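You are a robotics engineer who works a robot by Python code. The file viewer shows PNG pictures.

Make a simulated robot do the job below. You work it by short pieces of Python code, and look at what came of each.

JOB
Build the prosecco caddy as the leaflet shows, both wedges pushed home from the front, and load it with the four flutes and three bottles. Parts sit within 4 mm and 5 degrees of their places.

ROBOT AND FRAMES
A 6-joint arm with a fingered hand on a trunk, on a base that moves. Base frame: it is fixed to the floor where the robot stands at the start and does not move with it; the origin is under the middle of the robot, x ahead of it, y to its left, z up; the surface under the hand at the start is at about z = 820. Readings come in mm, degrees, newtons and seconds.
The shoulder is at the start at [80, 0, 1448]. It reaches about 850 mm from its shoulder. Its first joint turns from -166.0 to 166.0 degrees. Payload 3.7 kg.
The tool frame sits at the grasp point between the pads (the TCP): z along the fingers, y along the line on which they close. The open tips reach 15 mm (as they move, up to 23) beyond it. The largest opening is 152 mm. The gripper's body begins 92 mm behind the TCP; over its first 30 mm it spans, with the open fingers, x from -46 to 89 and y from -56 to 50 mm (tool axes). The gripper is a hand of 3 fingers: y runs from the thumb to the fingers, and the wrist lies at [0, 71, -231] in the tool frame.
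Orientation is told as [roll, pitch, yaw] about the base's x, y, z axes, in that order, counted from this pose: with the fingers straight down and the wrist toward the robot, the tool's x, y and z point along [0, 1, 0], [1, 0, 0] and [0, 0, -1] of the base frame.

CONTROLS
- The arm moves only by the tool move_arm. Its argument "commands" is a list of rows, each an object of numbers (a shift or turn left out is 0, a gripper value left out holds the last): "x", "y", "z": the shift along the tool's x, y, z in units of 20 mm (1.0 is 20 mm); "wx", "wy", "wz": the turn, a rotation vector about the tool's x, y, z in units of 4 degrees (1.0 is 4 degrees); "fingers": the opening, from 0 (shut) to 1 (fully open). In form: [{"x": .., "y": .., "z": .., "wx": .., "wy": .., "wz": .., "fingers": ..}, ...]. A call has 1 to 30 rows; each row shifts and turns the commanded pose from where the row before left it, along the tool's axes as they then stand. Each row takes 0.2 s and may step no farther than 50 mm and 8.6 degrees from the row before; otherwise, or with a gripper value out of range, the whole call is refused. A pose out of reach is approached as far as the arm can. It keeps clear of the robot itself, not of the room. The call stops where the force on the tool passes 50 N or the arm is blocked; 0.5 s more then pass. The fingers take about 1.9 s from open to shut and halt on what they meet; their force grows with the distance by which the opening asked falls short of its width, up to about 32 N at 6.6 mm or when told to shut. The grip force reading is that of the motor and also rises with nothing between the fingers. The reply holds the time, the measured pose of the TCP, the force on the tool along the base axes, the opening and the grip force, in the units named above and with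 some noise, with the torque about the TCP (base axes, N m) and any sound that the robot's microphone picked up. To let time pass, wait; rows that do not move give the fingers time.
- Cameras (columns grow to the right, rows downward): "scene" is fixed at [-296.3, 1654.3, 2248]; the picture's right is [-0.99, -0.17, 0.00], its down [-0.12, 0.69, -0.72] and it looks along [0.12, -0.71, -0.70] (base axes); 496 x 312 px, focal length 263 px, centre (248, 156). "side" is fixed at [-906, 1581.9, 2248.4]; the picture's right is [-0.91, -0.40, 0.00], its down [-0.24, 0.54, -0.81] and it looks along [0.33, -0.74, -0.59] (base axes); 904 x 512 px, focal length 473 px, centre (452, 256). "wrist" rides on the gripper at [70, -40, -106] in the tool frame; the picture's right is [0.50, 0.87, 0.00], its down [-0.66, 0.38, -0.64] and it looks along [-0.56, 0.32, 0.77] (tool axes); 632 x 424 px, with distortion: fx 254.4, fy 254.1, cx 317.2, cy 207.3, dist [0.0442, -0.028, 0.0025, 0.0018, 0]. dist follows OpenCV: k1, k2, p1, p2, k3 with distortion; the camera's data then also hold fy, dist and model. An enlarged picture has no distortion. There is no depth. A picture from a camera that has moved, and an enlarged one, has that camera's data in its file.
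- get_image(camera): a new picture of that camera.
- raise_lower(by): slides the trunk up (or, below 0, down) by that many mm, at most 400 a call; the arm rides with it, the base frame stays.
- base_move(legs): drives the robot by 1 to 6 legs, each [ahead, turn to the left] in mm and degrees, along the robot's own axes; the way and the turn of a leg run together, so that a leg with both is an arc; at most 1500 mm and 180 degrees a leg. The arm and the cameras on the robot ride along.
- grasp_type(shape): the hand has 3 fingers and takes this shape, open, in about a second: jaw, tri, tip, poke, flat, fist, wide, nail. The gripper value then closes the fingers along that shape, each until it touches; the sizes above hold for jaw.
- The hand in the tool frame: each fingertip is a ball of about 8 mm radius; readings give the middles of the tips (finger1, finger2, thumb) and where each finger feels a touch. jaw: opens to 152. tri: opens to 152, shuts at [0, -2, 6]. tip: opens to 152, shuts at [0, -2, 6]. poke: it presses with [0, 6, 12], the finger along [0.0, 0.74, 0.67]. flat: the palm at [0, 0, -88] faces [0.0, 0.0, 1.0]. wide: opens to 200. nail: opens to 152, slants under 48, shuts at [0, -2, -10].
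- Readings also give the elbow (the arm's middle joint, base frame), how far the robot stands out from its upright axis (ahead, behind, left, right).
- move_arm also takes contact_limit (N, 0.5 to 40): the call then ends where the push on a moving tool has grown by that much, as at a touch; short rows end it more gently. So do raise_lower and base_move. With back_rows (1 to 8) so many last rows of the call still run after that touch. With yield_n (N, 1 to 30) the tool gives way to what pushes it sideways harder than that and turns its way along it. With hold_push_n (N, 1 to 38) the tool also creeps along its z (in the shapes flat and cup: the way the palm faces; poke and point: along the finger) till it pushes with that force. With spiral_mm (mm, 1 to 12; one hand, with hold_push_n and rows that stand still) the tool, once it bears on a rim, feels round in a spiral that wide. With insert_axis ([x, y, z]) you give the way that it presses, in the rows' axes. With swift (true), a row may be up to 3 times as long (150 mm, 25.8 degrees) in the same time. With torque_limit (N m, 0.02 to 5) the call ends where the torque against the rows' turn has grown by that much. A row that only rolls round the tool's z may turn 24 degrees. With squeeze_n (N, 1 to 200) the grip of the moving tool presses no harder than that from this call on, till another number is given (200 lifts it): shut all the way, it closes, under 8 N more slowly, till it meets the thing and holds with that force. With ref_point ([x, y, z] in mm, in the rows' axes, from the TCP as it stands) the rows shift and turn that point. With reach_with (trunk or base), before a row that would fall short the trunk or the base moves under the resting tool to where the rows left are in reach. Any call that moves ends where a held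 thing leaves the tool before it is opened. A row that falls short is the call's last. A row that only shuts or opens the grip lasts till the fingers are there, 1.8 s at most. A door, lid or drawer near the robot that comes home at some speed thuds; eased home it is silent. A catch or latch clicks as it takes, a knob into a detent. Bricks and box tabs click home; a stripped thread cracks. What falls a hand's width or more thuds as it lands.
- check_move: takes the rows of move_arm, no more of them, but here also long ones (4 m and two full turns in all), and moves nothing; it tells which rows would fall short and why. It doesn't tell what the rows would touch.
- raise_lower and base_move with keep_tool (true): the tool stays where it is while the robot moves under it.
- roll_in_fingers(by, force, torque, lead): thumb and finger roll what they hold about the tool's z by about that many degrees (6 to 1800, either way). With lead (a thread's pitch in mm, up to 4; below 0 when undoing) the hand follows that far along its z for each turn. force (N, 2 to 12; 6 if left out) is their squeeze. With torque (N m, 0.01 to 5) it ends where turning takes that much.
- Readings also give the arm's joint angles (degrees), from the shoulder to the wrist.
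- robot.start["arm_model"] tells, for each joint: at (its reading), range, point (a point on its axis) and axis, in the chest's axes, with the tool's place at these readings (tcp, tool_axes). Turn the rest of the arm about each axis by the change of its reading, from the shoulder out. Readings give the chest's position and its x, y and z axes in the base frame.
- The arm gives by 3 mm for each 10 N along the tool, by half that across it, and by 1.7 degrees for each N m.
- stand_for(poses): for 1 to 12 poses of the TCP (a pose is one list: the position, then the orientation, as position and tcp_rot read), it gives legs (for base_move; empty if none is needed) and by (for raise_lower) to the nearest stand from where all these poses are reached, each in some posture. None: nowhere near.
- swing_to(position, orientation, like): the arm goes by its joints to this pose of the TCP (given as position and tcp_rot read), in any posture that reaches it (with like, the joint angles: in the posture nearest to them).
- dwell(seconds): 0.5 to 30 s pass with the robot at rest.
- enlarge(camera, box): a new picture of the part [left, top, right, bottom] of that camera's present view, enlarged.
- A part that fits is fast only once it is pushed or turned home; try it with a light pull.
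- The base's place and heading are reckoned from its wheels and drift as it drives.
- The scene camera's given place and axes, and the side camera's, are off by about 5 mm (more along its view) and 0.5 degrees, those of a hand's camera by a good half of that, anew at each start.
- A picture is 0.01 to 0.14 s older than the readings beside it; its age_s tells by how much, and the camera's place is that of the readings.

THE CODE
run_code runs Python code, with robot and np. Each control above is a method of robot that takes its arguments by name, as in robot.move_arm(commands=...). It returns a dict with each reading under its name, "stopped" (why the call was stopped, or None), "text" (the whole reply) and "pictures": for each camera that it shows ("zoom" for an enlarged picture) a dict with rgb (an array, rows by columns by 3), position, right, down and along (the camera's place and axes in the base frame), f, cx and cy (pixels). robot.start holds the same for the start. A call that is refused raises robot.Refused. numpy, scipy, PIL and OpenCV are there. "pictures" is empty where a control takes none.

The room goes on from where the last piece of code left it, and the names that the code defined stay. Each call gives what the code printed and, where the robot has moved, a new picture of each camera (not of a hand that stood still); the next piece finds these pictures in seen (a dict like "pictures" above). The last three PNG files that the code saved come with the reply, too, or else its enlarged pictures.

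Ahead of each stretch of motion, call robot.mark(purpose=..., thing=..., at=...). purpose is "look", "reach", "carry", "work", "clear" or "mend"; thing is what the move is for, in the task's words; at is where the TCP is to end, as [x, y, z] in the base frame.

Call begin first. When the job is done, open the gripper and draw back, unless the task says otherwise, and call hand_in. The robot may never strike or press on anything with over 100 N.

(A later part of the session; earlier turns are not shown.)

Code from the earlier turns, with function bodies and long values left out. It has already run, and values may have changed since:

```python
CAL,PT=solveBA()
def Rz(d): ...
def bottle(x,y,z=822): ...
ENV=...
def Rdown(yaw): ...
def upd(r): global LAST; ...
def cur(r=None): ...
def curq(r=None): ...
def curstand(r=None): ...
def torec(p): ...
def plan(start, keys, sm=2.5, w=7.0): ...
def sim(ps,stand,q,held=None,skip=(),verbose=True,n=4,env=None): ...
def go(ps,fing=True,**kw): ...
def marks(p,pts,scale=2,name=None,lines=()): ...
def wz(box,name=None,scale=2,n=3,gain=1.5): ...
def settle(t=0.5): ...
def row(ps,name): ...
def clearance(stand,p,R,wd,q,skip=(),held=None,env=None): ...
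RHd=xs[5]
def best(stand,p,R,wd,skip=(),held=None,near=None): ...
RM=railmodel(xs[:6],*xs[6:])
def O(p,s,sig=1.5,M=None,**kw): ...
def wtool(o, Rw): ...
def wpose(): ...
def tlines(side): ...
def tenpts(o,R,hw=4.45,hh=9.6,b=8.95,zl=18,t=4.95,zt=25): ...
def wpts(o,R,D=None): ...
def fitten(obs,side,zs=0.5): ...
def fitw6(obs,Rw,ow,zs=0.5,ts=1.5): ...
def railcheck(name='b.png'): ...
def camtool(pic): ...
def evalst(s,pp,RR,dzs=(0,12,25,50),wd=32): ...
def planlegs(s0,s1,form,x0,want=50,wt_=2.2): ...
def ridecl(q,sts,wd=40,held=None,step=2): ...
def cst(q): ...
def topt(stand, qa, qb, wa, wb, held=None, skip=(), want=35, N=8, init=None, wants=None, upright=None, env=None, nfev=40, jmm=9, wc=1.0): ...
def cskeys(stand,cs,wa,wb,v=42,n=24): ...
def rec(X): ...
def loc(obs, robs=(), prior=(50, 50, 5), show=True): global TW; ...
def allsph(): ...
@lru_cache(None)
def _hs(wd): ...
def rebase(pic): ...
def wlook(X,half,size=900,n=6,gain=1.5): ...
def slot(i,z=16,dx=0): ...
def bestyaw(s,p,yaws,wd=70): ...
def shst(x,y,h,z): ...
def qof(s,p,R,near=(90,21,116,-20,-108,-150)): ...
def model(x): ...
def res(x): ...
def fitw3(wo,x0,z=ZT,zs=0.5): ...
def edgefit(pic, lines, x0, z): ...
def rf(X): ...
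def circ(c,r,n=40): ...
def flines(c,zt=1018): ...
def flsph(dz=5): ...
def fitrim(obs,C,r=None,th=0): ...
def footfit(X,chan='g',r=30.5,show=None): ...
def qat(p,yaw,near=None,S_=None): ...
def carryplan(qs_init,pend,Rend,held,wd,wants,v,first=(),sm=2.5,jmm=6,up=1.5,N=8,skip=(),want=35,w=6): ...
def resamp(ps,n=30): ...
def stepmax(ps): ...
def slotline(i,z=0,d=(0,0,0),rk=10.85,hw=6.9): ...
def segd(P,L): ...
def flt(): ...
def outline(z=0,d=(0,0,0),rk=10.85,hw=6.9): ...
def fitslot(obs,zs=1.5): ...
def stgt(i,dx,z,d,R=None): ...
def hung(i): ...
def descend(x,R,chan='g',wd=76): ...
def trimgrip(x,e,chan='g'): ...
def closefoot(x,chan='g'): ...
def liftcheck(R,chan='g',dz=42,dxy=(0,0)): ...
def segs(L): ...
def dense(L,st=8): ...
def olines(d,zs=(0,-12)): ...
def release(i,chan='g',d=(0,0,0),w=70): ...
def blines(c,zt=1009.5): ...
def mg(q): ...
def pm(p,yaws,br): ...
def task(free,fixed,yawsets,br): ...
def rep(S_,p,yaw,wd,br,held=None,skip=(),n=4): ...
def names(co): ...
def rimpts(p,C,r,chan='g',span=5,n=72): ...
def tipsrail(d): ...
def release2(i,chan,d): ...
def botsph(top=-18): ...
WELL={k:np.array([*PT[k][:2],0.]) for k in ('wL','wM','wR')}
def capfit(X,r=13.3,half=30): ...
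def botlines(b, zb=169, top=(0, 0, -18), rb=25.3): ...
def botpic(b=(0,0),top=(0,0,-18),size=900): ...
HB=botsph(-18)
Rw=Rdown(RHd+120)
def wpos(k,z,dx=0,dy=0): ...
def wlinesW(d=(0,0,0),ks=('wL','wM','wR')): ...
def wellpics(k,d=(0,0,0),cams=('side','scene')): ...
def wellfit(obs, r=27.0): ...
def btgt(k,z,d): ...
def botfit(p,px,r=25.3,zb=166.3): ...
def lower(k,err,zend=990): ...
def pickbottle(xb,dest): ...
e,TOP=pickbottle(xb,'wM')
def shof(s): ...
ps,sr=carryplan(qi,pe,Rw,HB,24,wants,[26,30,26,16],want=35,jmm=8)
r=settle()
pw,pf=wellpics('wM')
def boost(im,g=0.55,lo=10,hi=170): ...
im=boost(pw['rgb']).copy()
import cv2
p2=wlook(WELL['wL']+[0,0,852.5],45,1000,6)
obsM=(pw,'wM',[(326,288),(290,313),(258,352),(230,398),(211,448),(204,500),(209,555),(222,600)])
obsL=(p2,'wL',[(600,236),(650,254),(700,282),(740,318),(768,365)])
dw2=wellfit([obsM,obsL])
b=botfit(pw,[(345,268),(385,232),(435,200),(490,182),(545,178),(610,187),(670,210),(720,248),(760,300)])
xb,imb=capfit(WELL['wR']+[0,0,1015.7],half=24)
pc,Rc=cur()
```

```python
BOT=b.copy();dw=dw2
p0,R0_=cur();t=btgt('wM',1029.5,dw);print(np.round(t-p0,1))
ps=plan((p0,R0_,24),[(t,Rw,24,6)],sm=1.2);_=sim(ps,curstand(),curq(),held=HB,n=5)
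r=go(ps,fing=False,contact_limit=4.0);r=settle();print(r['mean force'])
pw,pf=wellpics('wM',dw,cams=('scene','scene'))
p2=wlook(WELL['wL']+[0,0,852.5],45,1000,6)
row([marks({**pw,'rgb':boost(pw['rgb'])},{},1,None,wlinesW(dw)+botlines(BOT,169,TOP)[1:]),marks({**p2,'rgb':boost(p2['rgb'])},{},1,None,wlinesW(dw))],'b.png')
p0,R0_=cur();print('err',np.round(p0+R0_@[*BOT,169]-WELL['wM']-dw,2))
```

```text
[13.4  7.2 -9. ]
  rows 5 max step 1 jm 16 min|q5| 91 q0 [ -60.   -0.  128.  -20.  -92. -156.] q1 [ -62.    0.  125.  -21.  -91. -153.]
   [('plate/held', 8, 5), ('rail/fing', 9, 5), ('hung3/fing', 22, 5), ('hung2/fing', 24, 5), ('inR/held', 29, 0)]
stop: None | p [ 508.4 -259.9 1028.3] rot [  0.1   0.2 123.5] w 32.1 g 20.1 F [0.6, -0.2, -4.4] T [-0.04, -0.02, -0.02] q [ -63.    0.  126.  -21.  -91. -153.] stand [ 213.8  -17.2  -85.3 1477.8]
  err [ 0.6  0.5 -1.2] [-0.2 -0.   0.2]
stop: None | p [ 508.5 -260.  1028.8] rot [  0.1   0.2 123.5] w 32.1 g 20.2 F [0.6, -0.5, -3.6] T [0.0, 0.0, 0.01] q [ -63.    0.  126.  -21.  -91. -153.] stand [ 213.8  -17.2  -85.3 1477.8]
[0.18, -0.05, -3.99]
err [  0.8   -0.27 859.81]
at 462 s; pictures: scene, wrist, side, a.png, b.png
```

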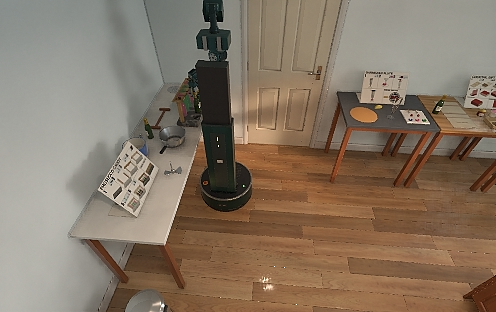

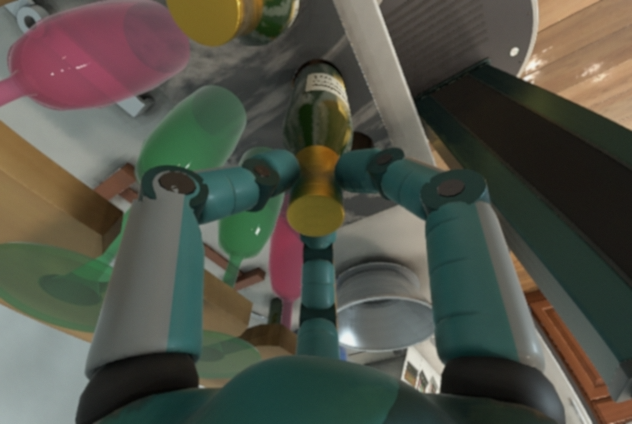

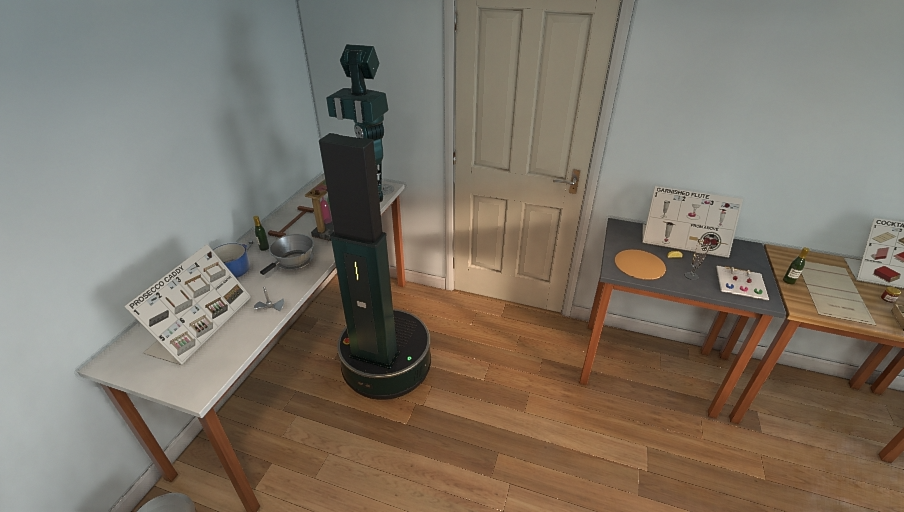

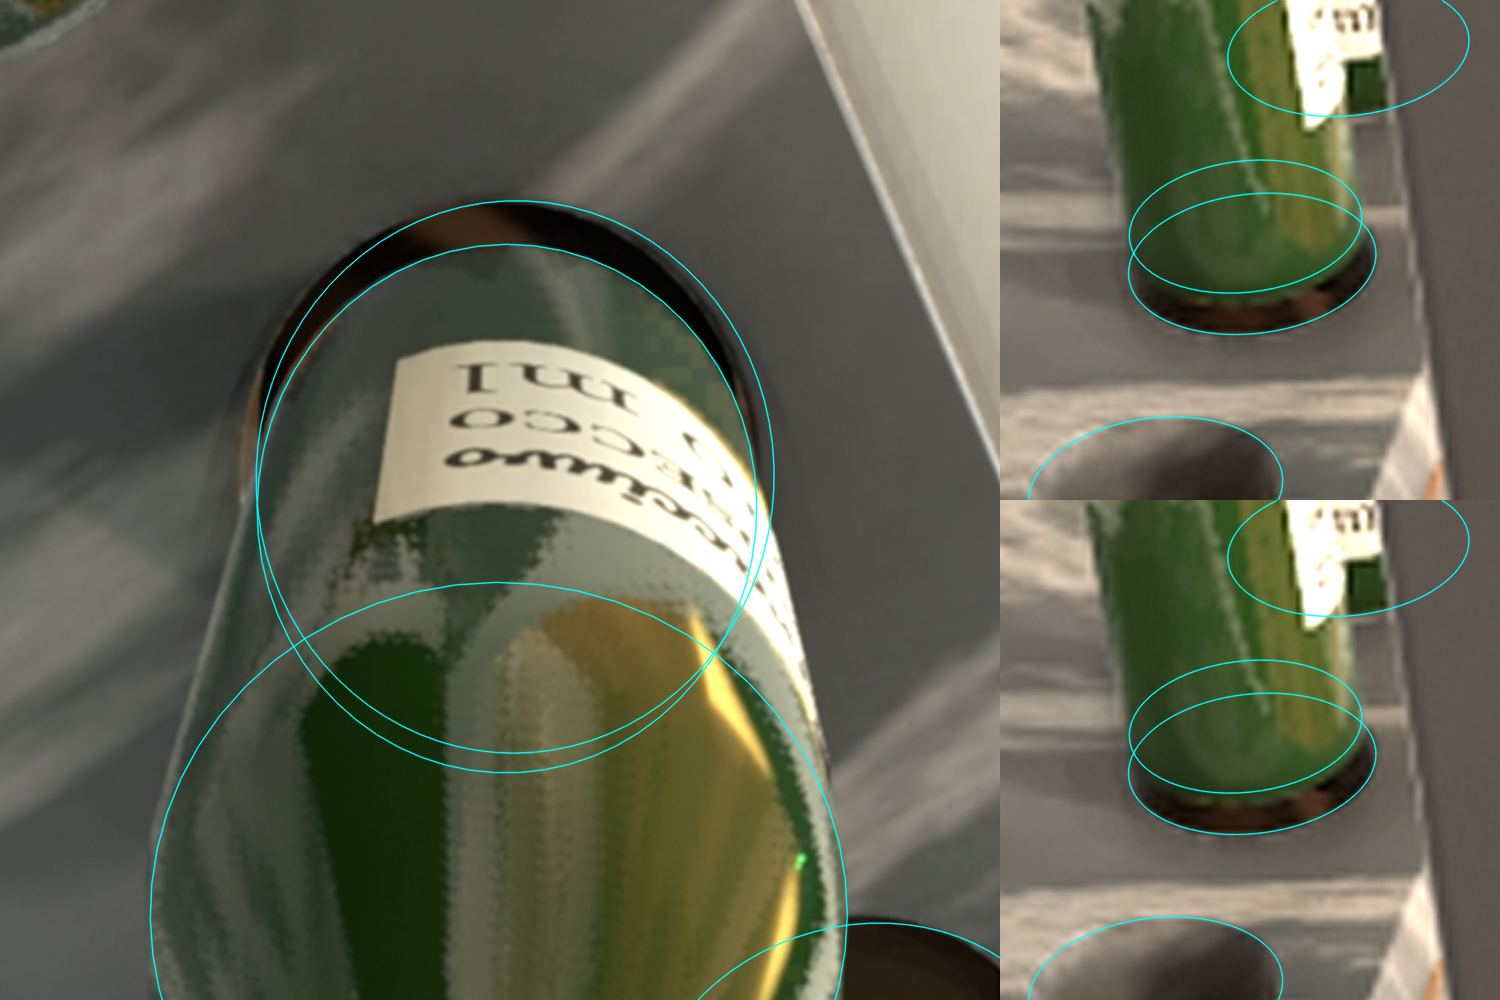

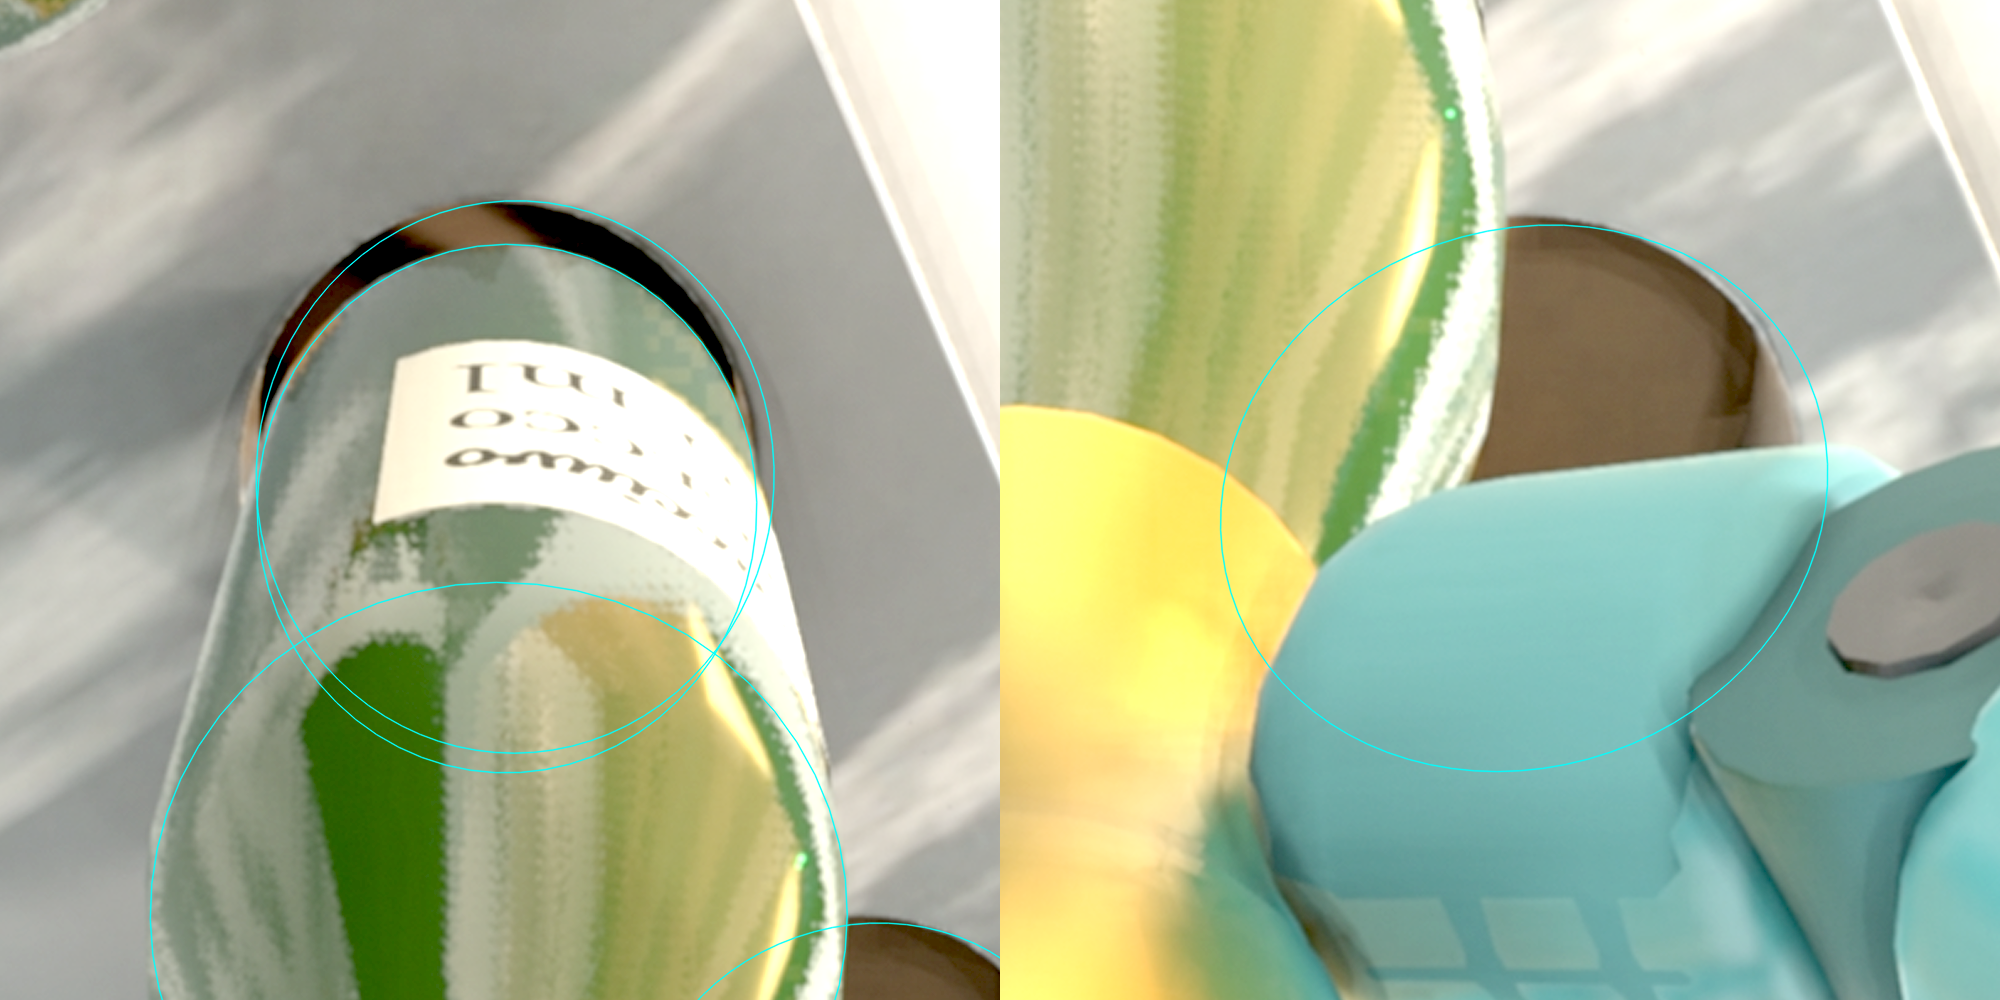

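```python
obsM=(pw,'wM',[(240,460),(247,400),(268,345),(300,293),(350,246),(420,207),(495,196),(570,207),(640,238),(700,292),(738,360),(756,430)])
obsL=(p2,'wL',[(510,214),(570,216),(630,230),(690,262),(745,308),(780,365),(797,420)])
dw=wellfit([obsM]);dw2=wellfit([obsM,obsL])
b=botfit(pw,[(292,385),(322,335),(370,287),(440,253),(505,245),(575,255),(640,285),(695,335),(730,385)])
p0,R0_=cur();err=p0+R0_@[*((b+BOT)/2),169]-WELL['wM']-dw;print(np.round(err,2))
```

```text
well offset [ 0.38 -0.53] [ 0.   0.2  0.   0.1 -0.1  0.  -0.1 -0.2  0.   0.2  0.1  0. ]
well offset [ 0.43 -0.62] [-0.1  0.1 -0.1 -0.  -0.2 -0.  -0.2 -0.2  0.   0.2  0.2  0.1  0.4  0.4  0.3 -0.1 -0.1 -0.4 -0.6]
bottom in tool [  1.98  -0.69 166.31] [-0.3 -0.   0.2  0.2 -0.  -0.1 -0.1 -0.1  0. ]
[ -0.47   1.05 859.81]
at 462 s; pictures: none, as the robot has not moved
```

```python
BOT=(b+BOT)/2
rr=lower('wM',err);print(rr['stopped'])
```

```text
stop: stopped in row 9: the force on the tool changed by as much as was asked; the commanded pose now lies on the row's line, as far along as the tool got | p [ 507.6 -261.5  997.2] rot [  0.1   0.1 123.5] w 32.7 g 19.9 F [0.3, -0.1, -3.0] T [-0.04, -0.01, 0.01] q [ -62.   -2.  121.  -21.  -84. -151.] stand [ 214.9  -17.8  -85.3 1475.8]
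  err [-1.5 -0.5  7.2] [ 0.1  0.1 -0. ]
stop: None | p [ 507.2 -261.3  997.3] rot [  0.1   0.2 123.5] w 32.7 g 19.6 F [1.6, 0.5, -4.4] T [0.0, -0.01, 0.0] q [ -62.   -2.  121.  -21.  -84. -151.] stand [ 214.7  -16.9  -85.3 1476.9]
[0.15, -0.04, -3.99] [[10.8, 6.8, 3.8], [-12.3, 6.1, 3.7], [1.1, -15.0, 4.3]]
stopped in row 9: the force on the tool changed by as much as was asked; the commanded pose now lies on the row's line, as far along as the tool got
at 465 s; pictures: scene, wrist, side
```

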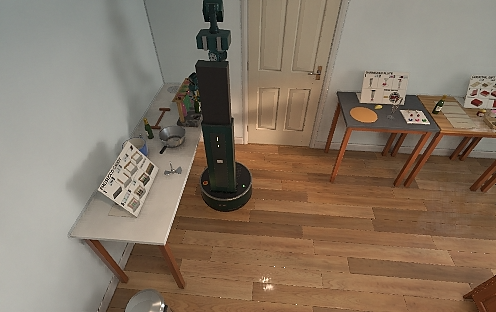

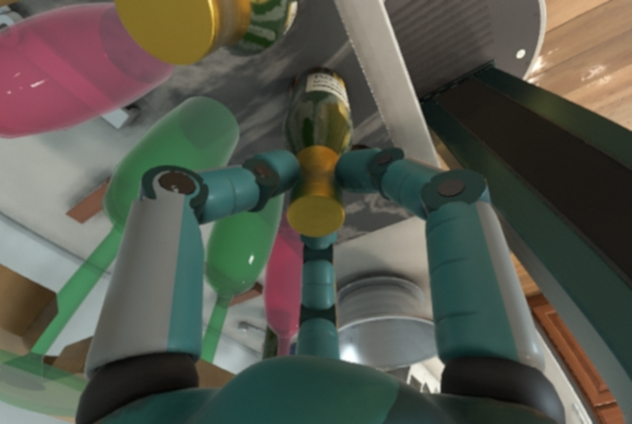

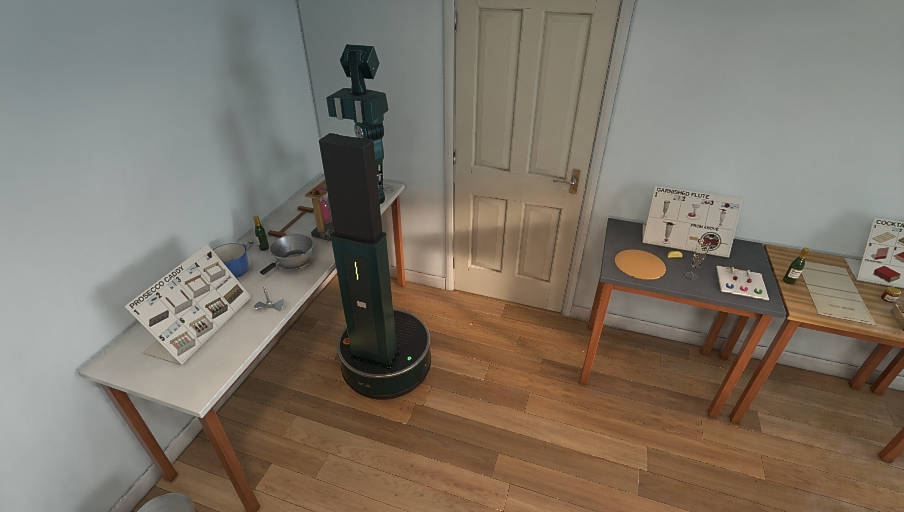

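```python
r=upd(robot.move_arm(commands=[{'z':0.11},{},{}]));r=settle();print(r['mean force'],r.get('touch'))
```

```text
stop: None | p [ 507.2 -261.7  996.7] rot [  0.1   0.3 123.5] w 32.7 g 19.8 F [-1.3, -0.5, 2.5] T [-0.04, 0.01, 0.0] q [ -62.   -2.  120.  -21.  -84. -151.] stand [ 212.   -16.6  -85.3 1475.2]
[-0.73, -0.32, 2.62] [[10.6, 6.9, 3.2], [-11.9, 5.3, 3.8], [1.8, -14.9, 3.9]]
at 466 s; pictures: scene, wrist, side
```

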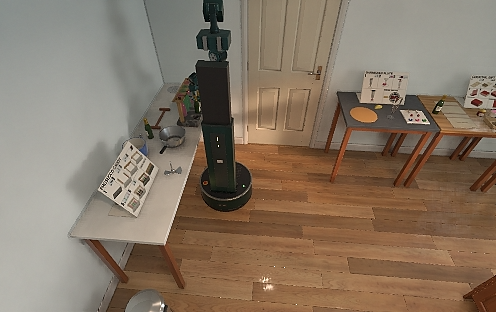

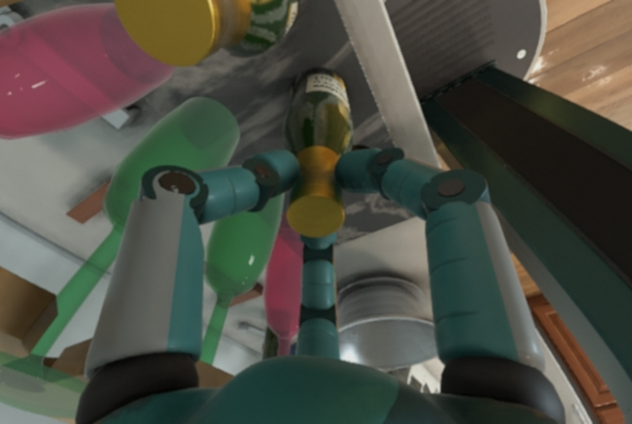

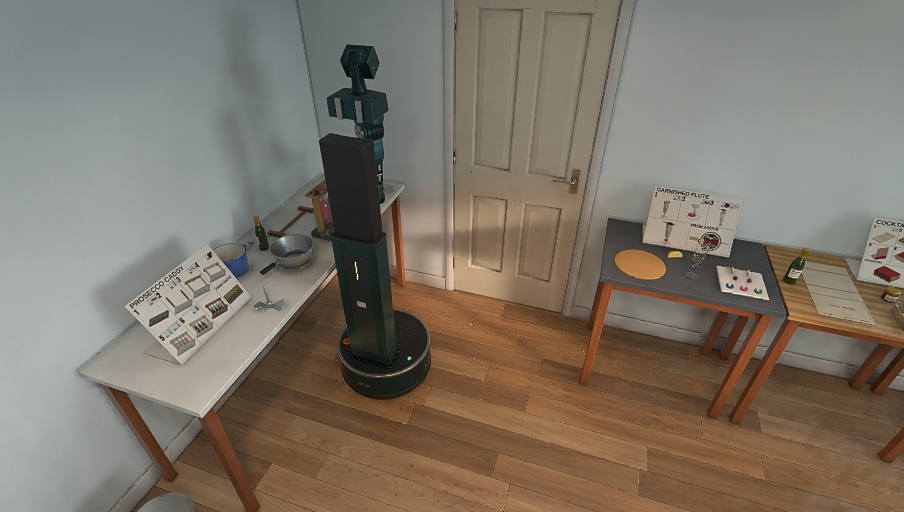

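```python
S=curstand();q0=curq();p0,R0_=cur()
ENV['inM']=bottle(*WELL['wM'][:2],828.5)
a=p0+Rz(RHd)@[-3,0,44];a2=a+Rz(RHd)@[-18,12,8]
HA=np.array([800,124.5,1061.]);RA=Rdown(176)
qi=[best(S,np.array(p,float),Rdown(y),45,(),None,q0)[0] for p,y in (([480,-150,1052],132),([480,-50,1055],150),([540,25,1058],163),([670,80,1060],170),(HA,176))]
print(np.round(qi))
wants={('inM','fing'):18,('inR','fing'):18,('rail','fing'):25,('rail','hand'):30,('hung1','fing'):28,('hung2','fing'):28,('botA','fing'):25}
ps,sr=carryplan(qi,HA,RA,None,45,wants,[22,36,42,42,34],first=[(a,R0_,45,11),(a2,R0_,45,14)],want=40,jmm=10,up=0.5,sm=2.0)
print(np.round([p[0] for p in ps]));print(stepmax(ps))
print('tilt',np.round(max(np.degrees(np.arccos(-p[1][2,2])) for p in ps),1))
for i,(p,R,w) in enumerate(ps[:9]):
    cl=clearance(S,p,R,45,sr['qs'][i]);print(i,np.round(p-p0),round(cl[('inM','fing')],1),round(cl[('rail','fing')],1))
```

```text
[[ -85.   -6.  139.  -29. -101. -146.]
 [-107.   -6.  139.  -32. -104. -144.]
 [-114.    6.  126.  -28. -100. -147.]
 [-112.   26.   95.  -22.  -87. -150.]
 [-109.   53.   43.  -20.  -61. -148.]]
  topt cost 334
  rows 26 max step 14 jm 9 min|q5| 61 q0 [ -62.   -2.  120.  -21.  -84. -151.] q1 [-109.   53.   43.  -20.  -61. -148.]
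   [('inM/fing', 7, 3), ('rail/fing', 11, 3), ('rail/hand', 16, 0), ('hung3/fing', 24, 4), ('hung2/fing', 25, 4), ('inR/fing', 26, 0), ('hung2/hand', 28, 0), ('hung3/hand', 29, 0), ('botA/fing', 33, 24), ('wedgeL/fing', 38, 15)]
[[ 507. -262.  997.]
 [ 507. -262.  999.]
 [ 506. -262. 1007.]
 [ 506. -262. 1018.]
 [ 505. -262. 1029.]
 [ 502. -261. 1038.]
 [ 494. -256. 1045.]
 [ 486. -243. 1047.]
 [ 482. -222. 1046.]
 [ 477. -196. 1044.]
 [ 473. -169. 1041.]
 [ 468. -140. 1039.]
 [ 464. -109. 1038.]
 [ 461.  -80. 1040.]
 [ 462.  -54. 1044.]
 [ 469.  -28. 1049.]
 [ 486.   -2. 1055.]
 [ 515.   20. 1059.]
 [ 551.   38. 1061.]
 [ 588.   53. 1060.]
 [ 626.   66. 1058.]
 [ 664.   79. 1057.]
 [ 699.   91. 1056.]
 [ 736.  104. 1056.]
 [ 769.  115. 1058.]
 [ 793.  122. 1060.]
 [ 800.  125. 1061.]]
(np.float64(40.47819565878291), np.float64(5.81585831172497))
tilt 1.6
0 [ 0. -0. -0.] 7.3 15.0
1 [-0. -0.  3.] 7.2 14.2
2 [-1. -0. 11.] 7.0 13.4
3 [-1. -0. 21.] 6.6 10.5
4 [-2. -0. 32.] 7.7 10.6
5 [-5.  1. 41.] 11.6 13.3
6 [-13.   6.  48.] 14.6 22.1
7 [-21.  19.  50.] 16.1 29.7
8 [-26.  40.  49.] 15.1 31.7
at 466 s; pictures: none, as the robot has not moved
```

```python
robot.mark(purpose='clear',thing='bottle',at=torec(a))
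r=upd(robot.move_arm(commands=[{'fingers':38/152},{'fingers':45/152},{}]));r=settle();print(r['mean force'],r.get('touch'),r['fingertips'])
xc,imc=capfit(WELL['wM']+[0,0,1015.7],half=24);print(np.round(xc-WELL['wM'],1))
```

```text
stop: None | p [ 507.1 -261.7  996.9] rot [  0.1   0.2 123.5] w 45.3 g 0.0 F [0.4, 0.3, -0.3] T [0.02, 0.0, 0.0] q [ -62.   -2.  120.  -21.  -84. -151.] stand [ 214.5  -18.6  -85.3 1477. ]
[0.35, 0.17, -0.31] None [[26.4, 15.9, 6.6], [-27.4, 14.7, 6.4], [0.3, -29.6, 5.9]]
cap [ 506.8 -263.  1015.7] n 48 e 0.16 in tool [  1.   -1.  -18.8]
[  -0.7   -0.1 1015.7]
at 469 s; pictures: scene, wrist, side, 2847_zoom.png, 2848_zoom.png, 2849_zoom.png
```

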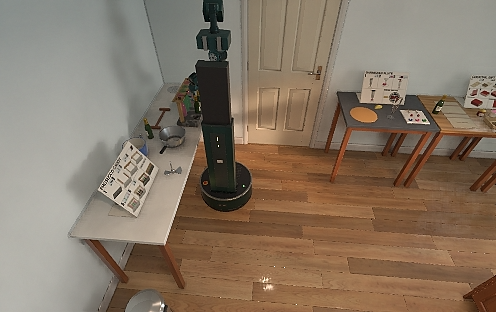

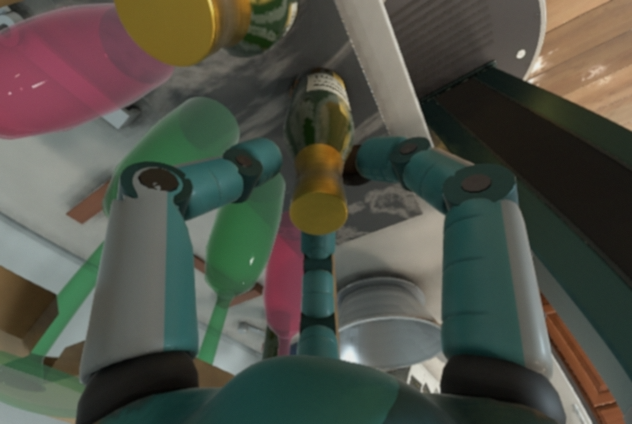

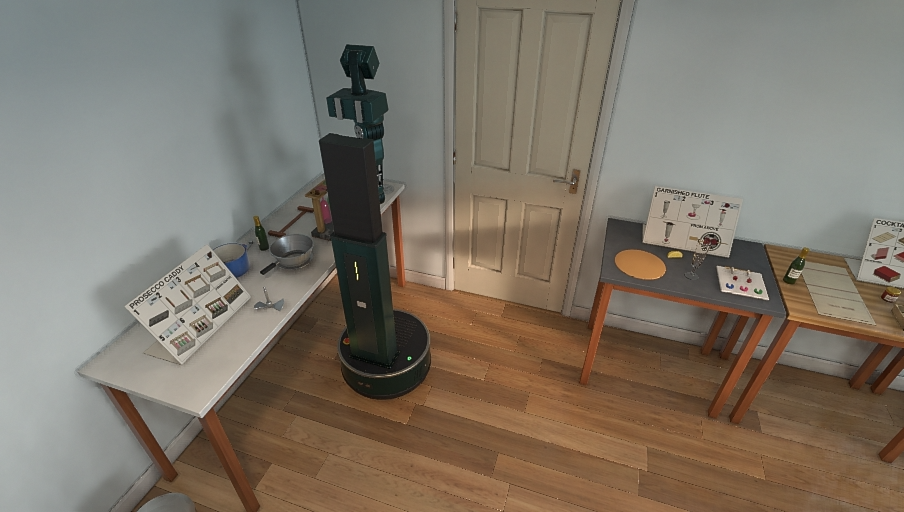

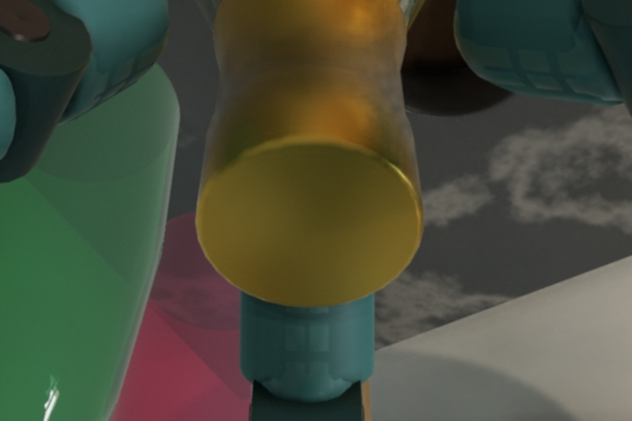

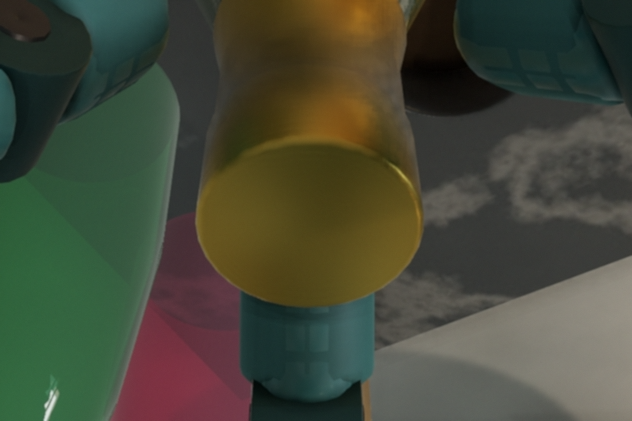

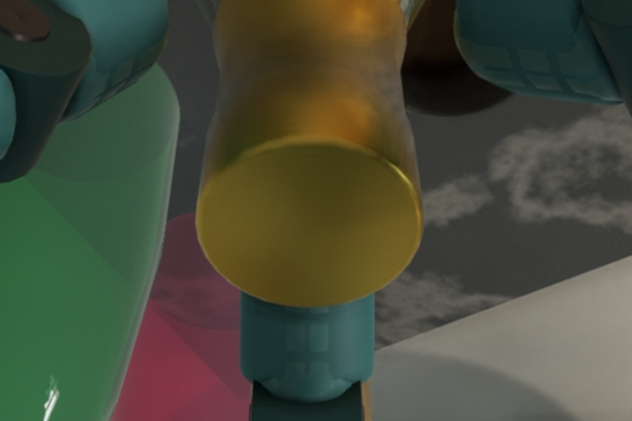

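```python
n=len(ps);ps=[(p,R,float(np.interp(i,[0,17,23,n],[45,45,52,52]))) for i,(p,R,w) in enumerate(ps)]
robot.mark(purpose='reach',thing='bottle',at=torec(np.array([800,124.5,992.3])))
r=go(ps);r=settle()
xb,imb=capfit(np.array([800,124.5,1009.5]),half=30)
pw=rebase(wz([0,0,632,424],None,1,4))
row([imb],'a.png');row([marks(pw,{k:v for k,v in {**PT,**RM}.items() if k in ('btA','BL','BLb','tFL','tBL','bBL','bFL','tBR','k1','barh')},3,None,wlinesW())],'b.png')
```

```text
stop: None | p [ 801.3  126.5 1062. ] rot [ -0.2   0.1 176. ] w 51.8 g 0.1 F [-0.7, -0.3, -1.0] T [-0.01, 0.0, -0.02] q [-109.   53.   43.  -20.  -61. -148.] stand [ 214.5  -18.7  -85.3 1477. ]
  err [1.4 1.9 1.1] [ 0.2 -0.1  0. ]
stop: None | p [ 801.4  126.7 1062.2] rot [ -0.2   0.2 175.9] w 51.8 g 0.0 F [0.0, 0.4, -1.7] T [0.0, -0.01, 0.0] q [-109.   53.   43.  -20.  -61. -148.] stand [ 214.5  -18.6  -85.3 1477. ]
cap [ 796.4  130.3 1009.5] n 46 e 0.38 in tool [-3.1  5.4 52.7]
at 475 s; pictures: scene, wrist, side, a.png, b.png
```

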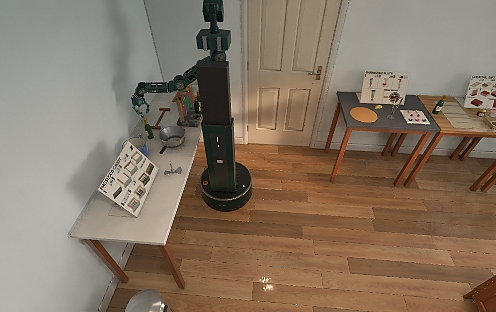

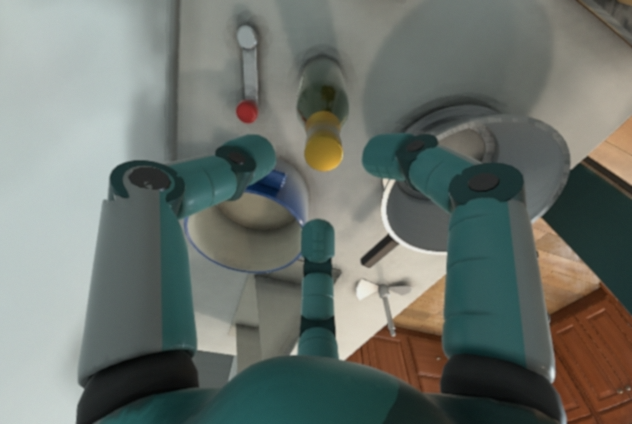

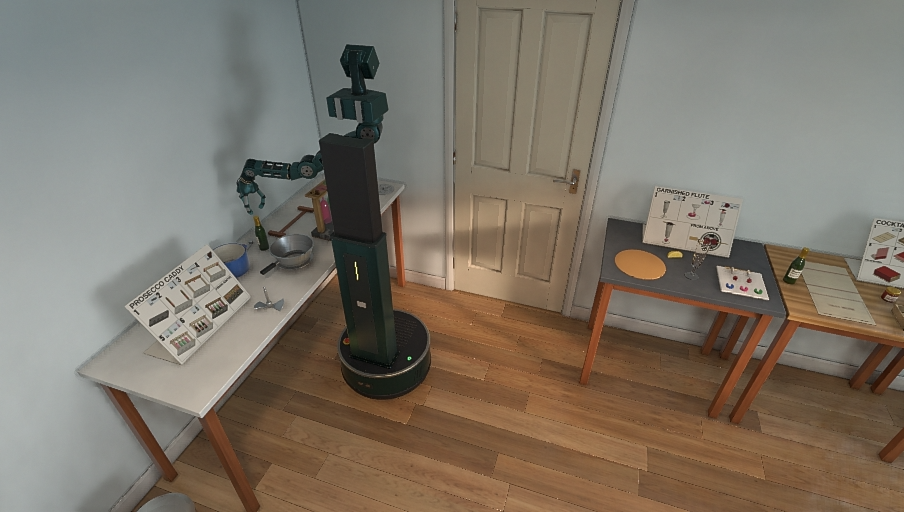

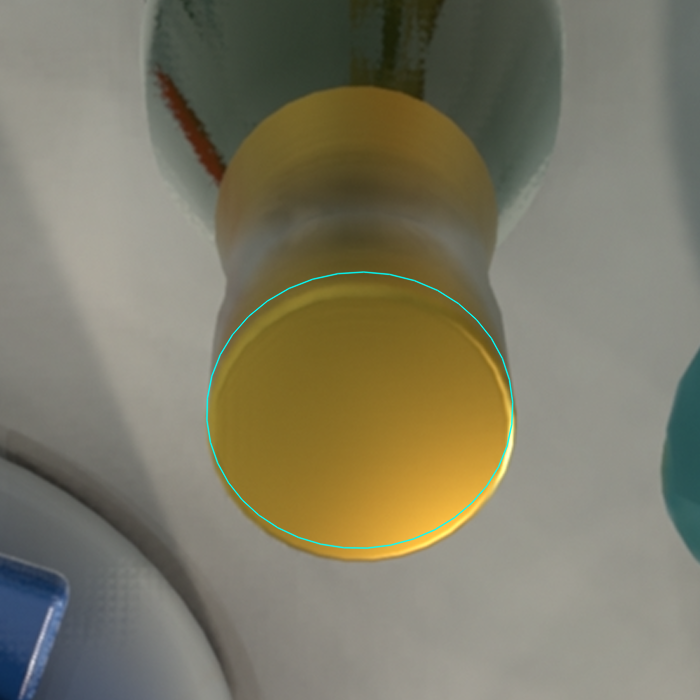

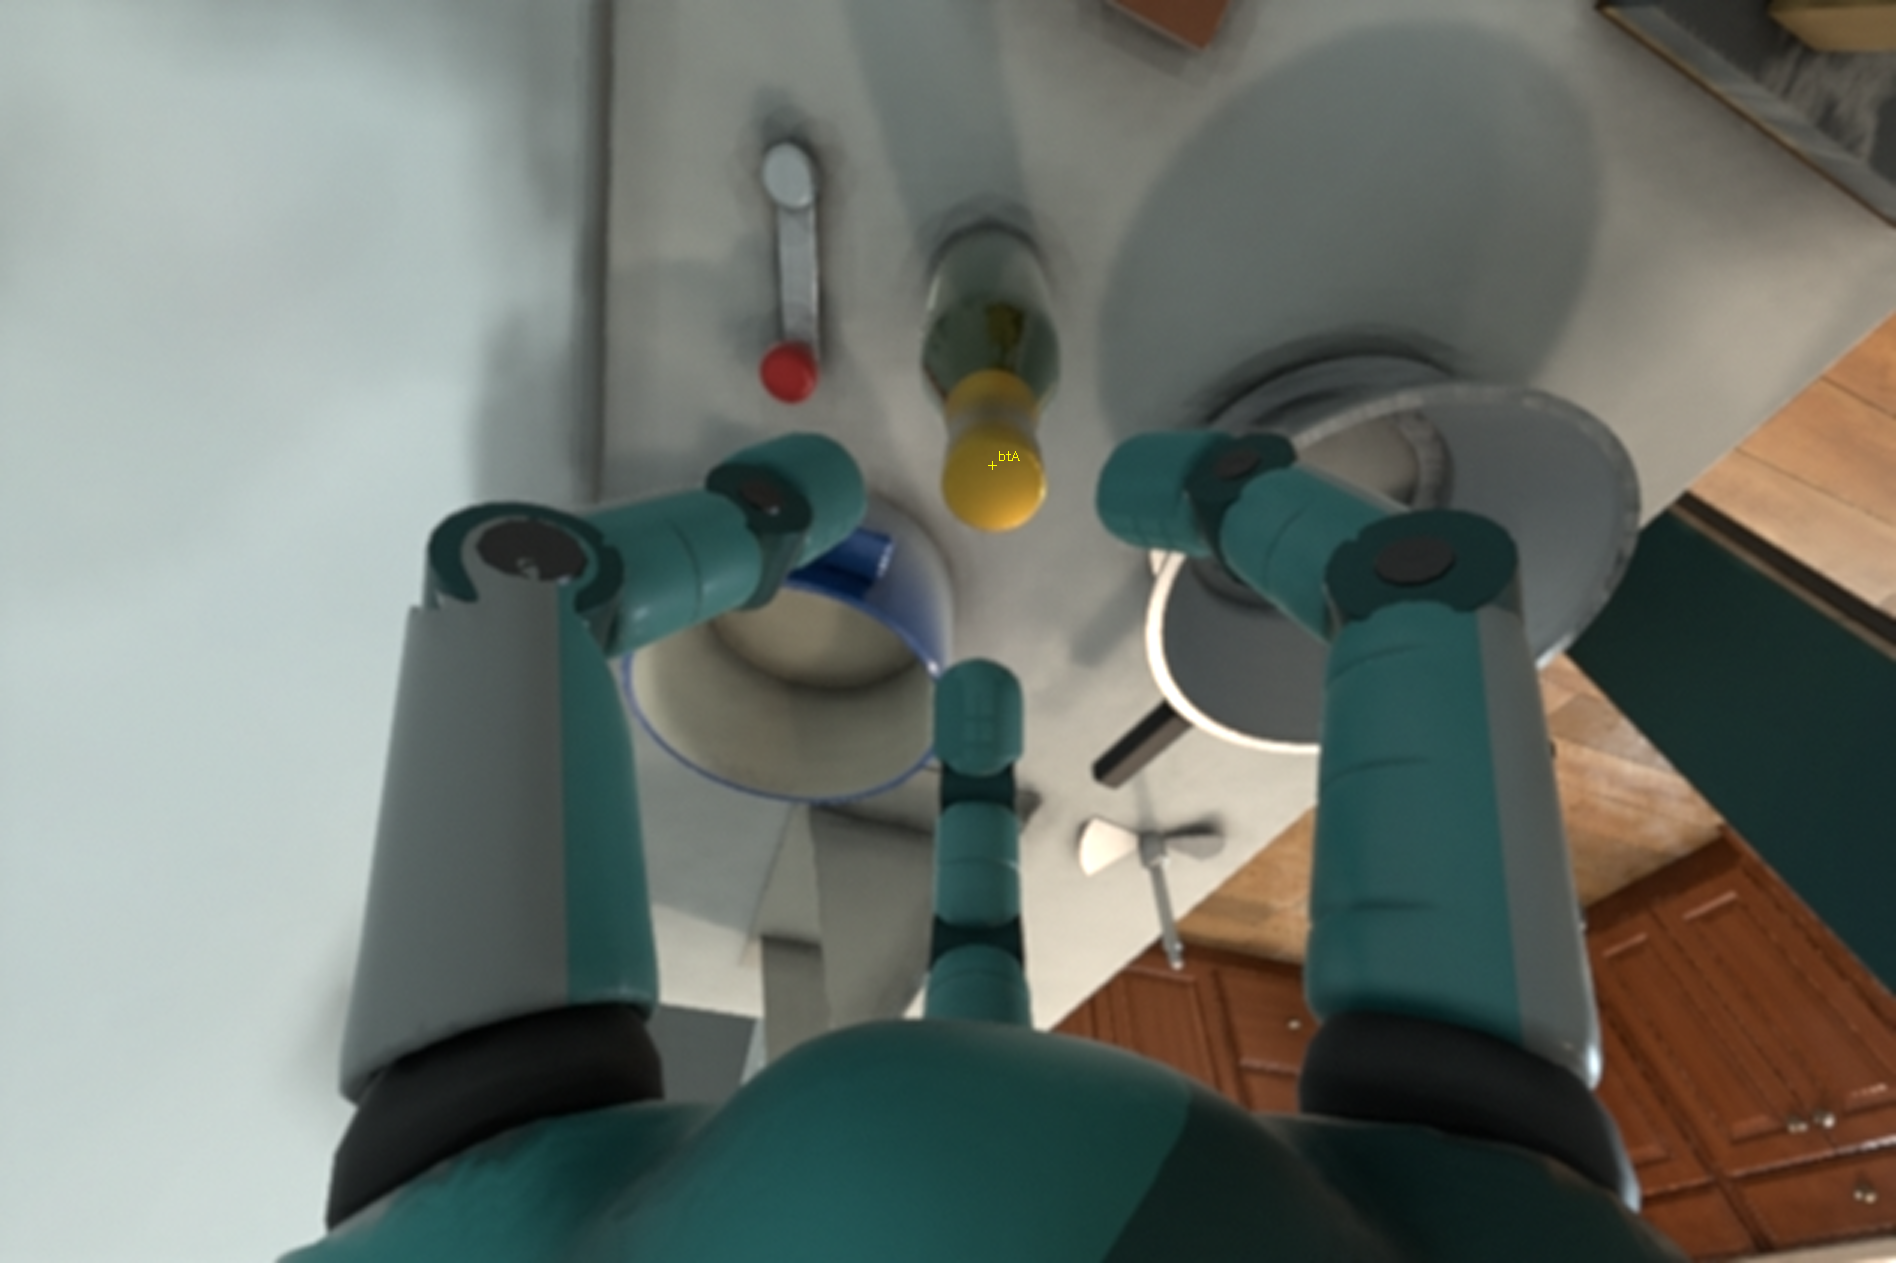

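```python
xb,imb=capfit(xb+[-0.5,1.2,0],half=30)
p3=wlook(np.array([*xb[:2],930.]),62,700,5)
row([imb,marks(p3,{},1,None,blines(xb[:2],1009.5))],'a.png')
S=curstand()
for z,zt in ((1062,1477),(1030,1477),(992.3,1477),(992.3,1407)): rep((*S[:3],zt),[*xb[:2],z],176,52,-1,None,(),4)
```

```text
cap [ 795.8  131.4 1009.5] n 56 e 0.15 in tool [-4.1  6.1 52.7]
   [ 796.  131. 1062.] 176 [-110.   52.   44.  -21.  -62. -147.] jm 25 [(('botA', 'fing'), 40), (('column', 'arm'), 49), (('wall', 'fing'), 116), (('botA', 'hand'), 124)]
   [ 796.  131. 1030.] 176 [-110.   53.   35.  -22.  -54. -143.] jm 29 [(('botA', 'fing'), 12), (('column', 'arm'), 49), (('botA', 'hand'), 92), (('wall', 'fing'), 116)]
   none [796. 131. 992.] 176
   [796. 131. 992.] 176 [-110.   52.   44.  -21.  -62. -147.] jm 25 [(('botA', 'fing'), 7), (('column', 'arm'), 49), (('botA', 'hand'), 54), (('pot', 'fing'), 90)]
at 475 s; pictures: a.png
```

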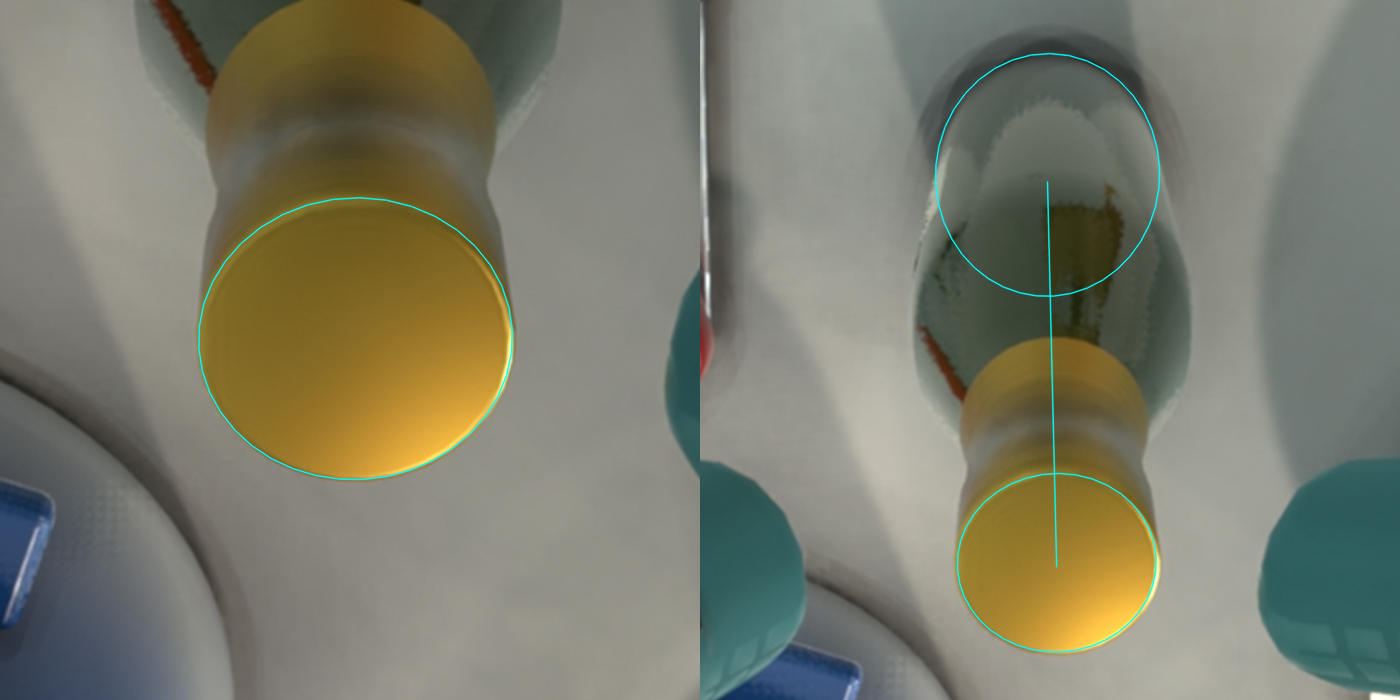

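```python
p0,R0_=cur();t=xb-RA@[-0.5,-0.8,0];t[2]=1046
ps=plan((p0,R0_,52),[(t,RA,52,7)],sm=1.2);r=go(ps,fing=False);r=settle()
xb,imb=capfit(xb,half=26);row([imb],'a.png')
```

```text
stop: None | p [ 792.6  129.2 1045.5] rot [ -0.2   0.1 176. ] w 51.8 g 0.0 F [-0.6, 0.1, -0.7] T [-0.03, 0.01, 0.02] q [-110.   51.   43.  -21.  -60. -146.] stand [ 214.8  -18.5  -85.3 1477. ]
  err [-2.3 -1.7 -0.5] [ 0.2 -0.1  0. ]
stop: None | p [ 792.6  128.9 1045.5] rot [ -0.2   0.1 175.9] w 51.8 g 0.0 F [-1.1, 0.2, 0.4] T [-0.02, 0.02, 0.02] q [-110.   51.   43.  -21.  -60. -146.] stand [ 214.7  -18.5  -85.3 1477. ]
cap [ 794.2  130.  1009.5] n 55 e 0.15 in tool [-1.1 -1.5 36. ]
at 477 s; pictures: scene, wrist, side, a.png
```

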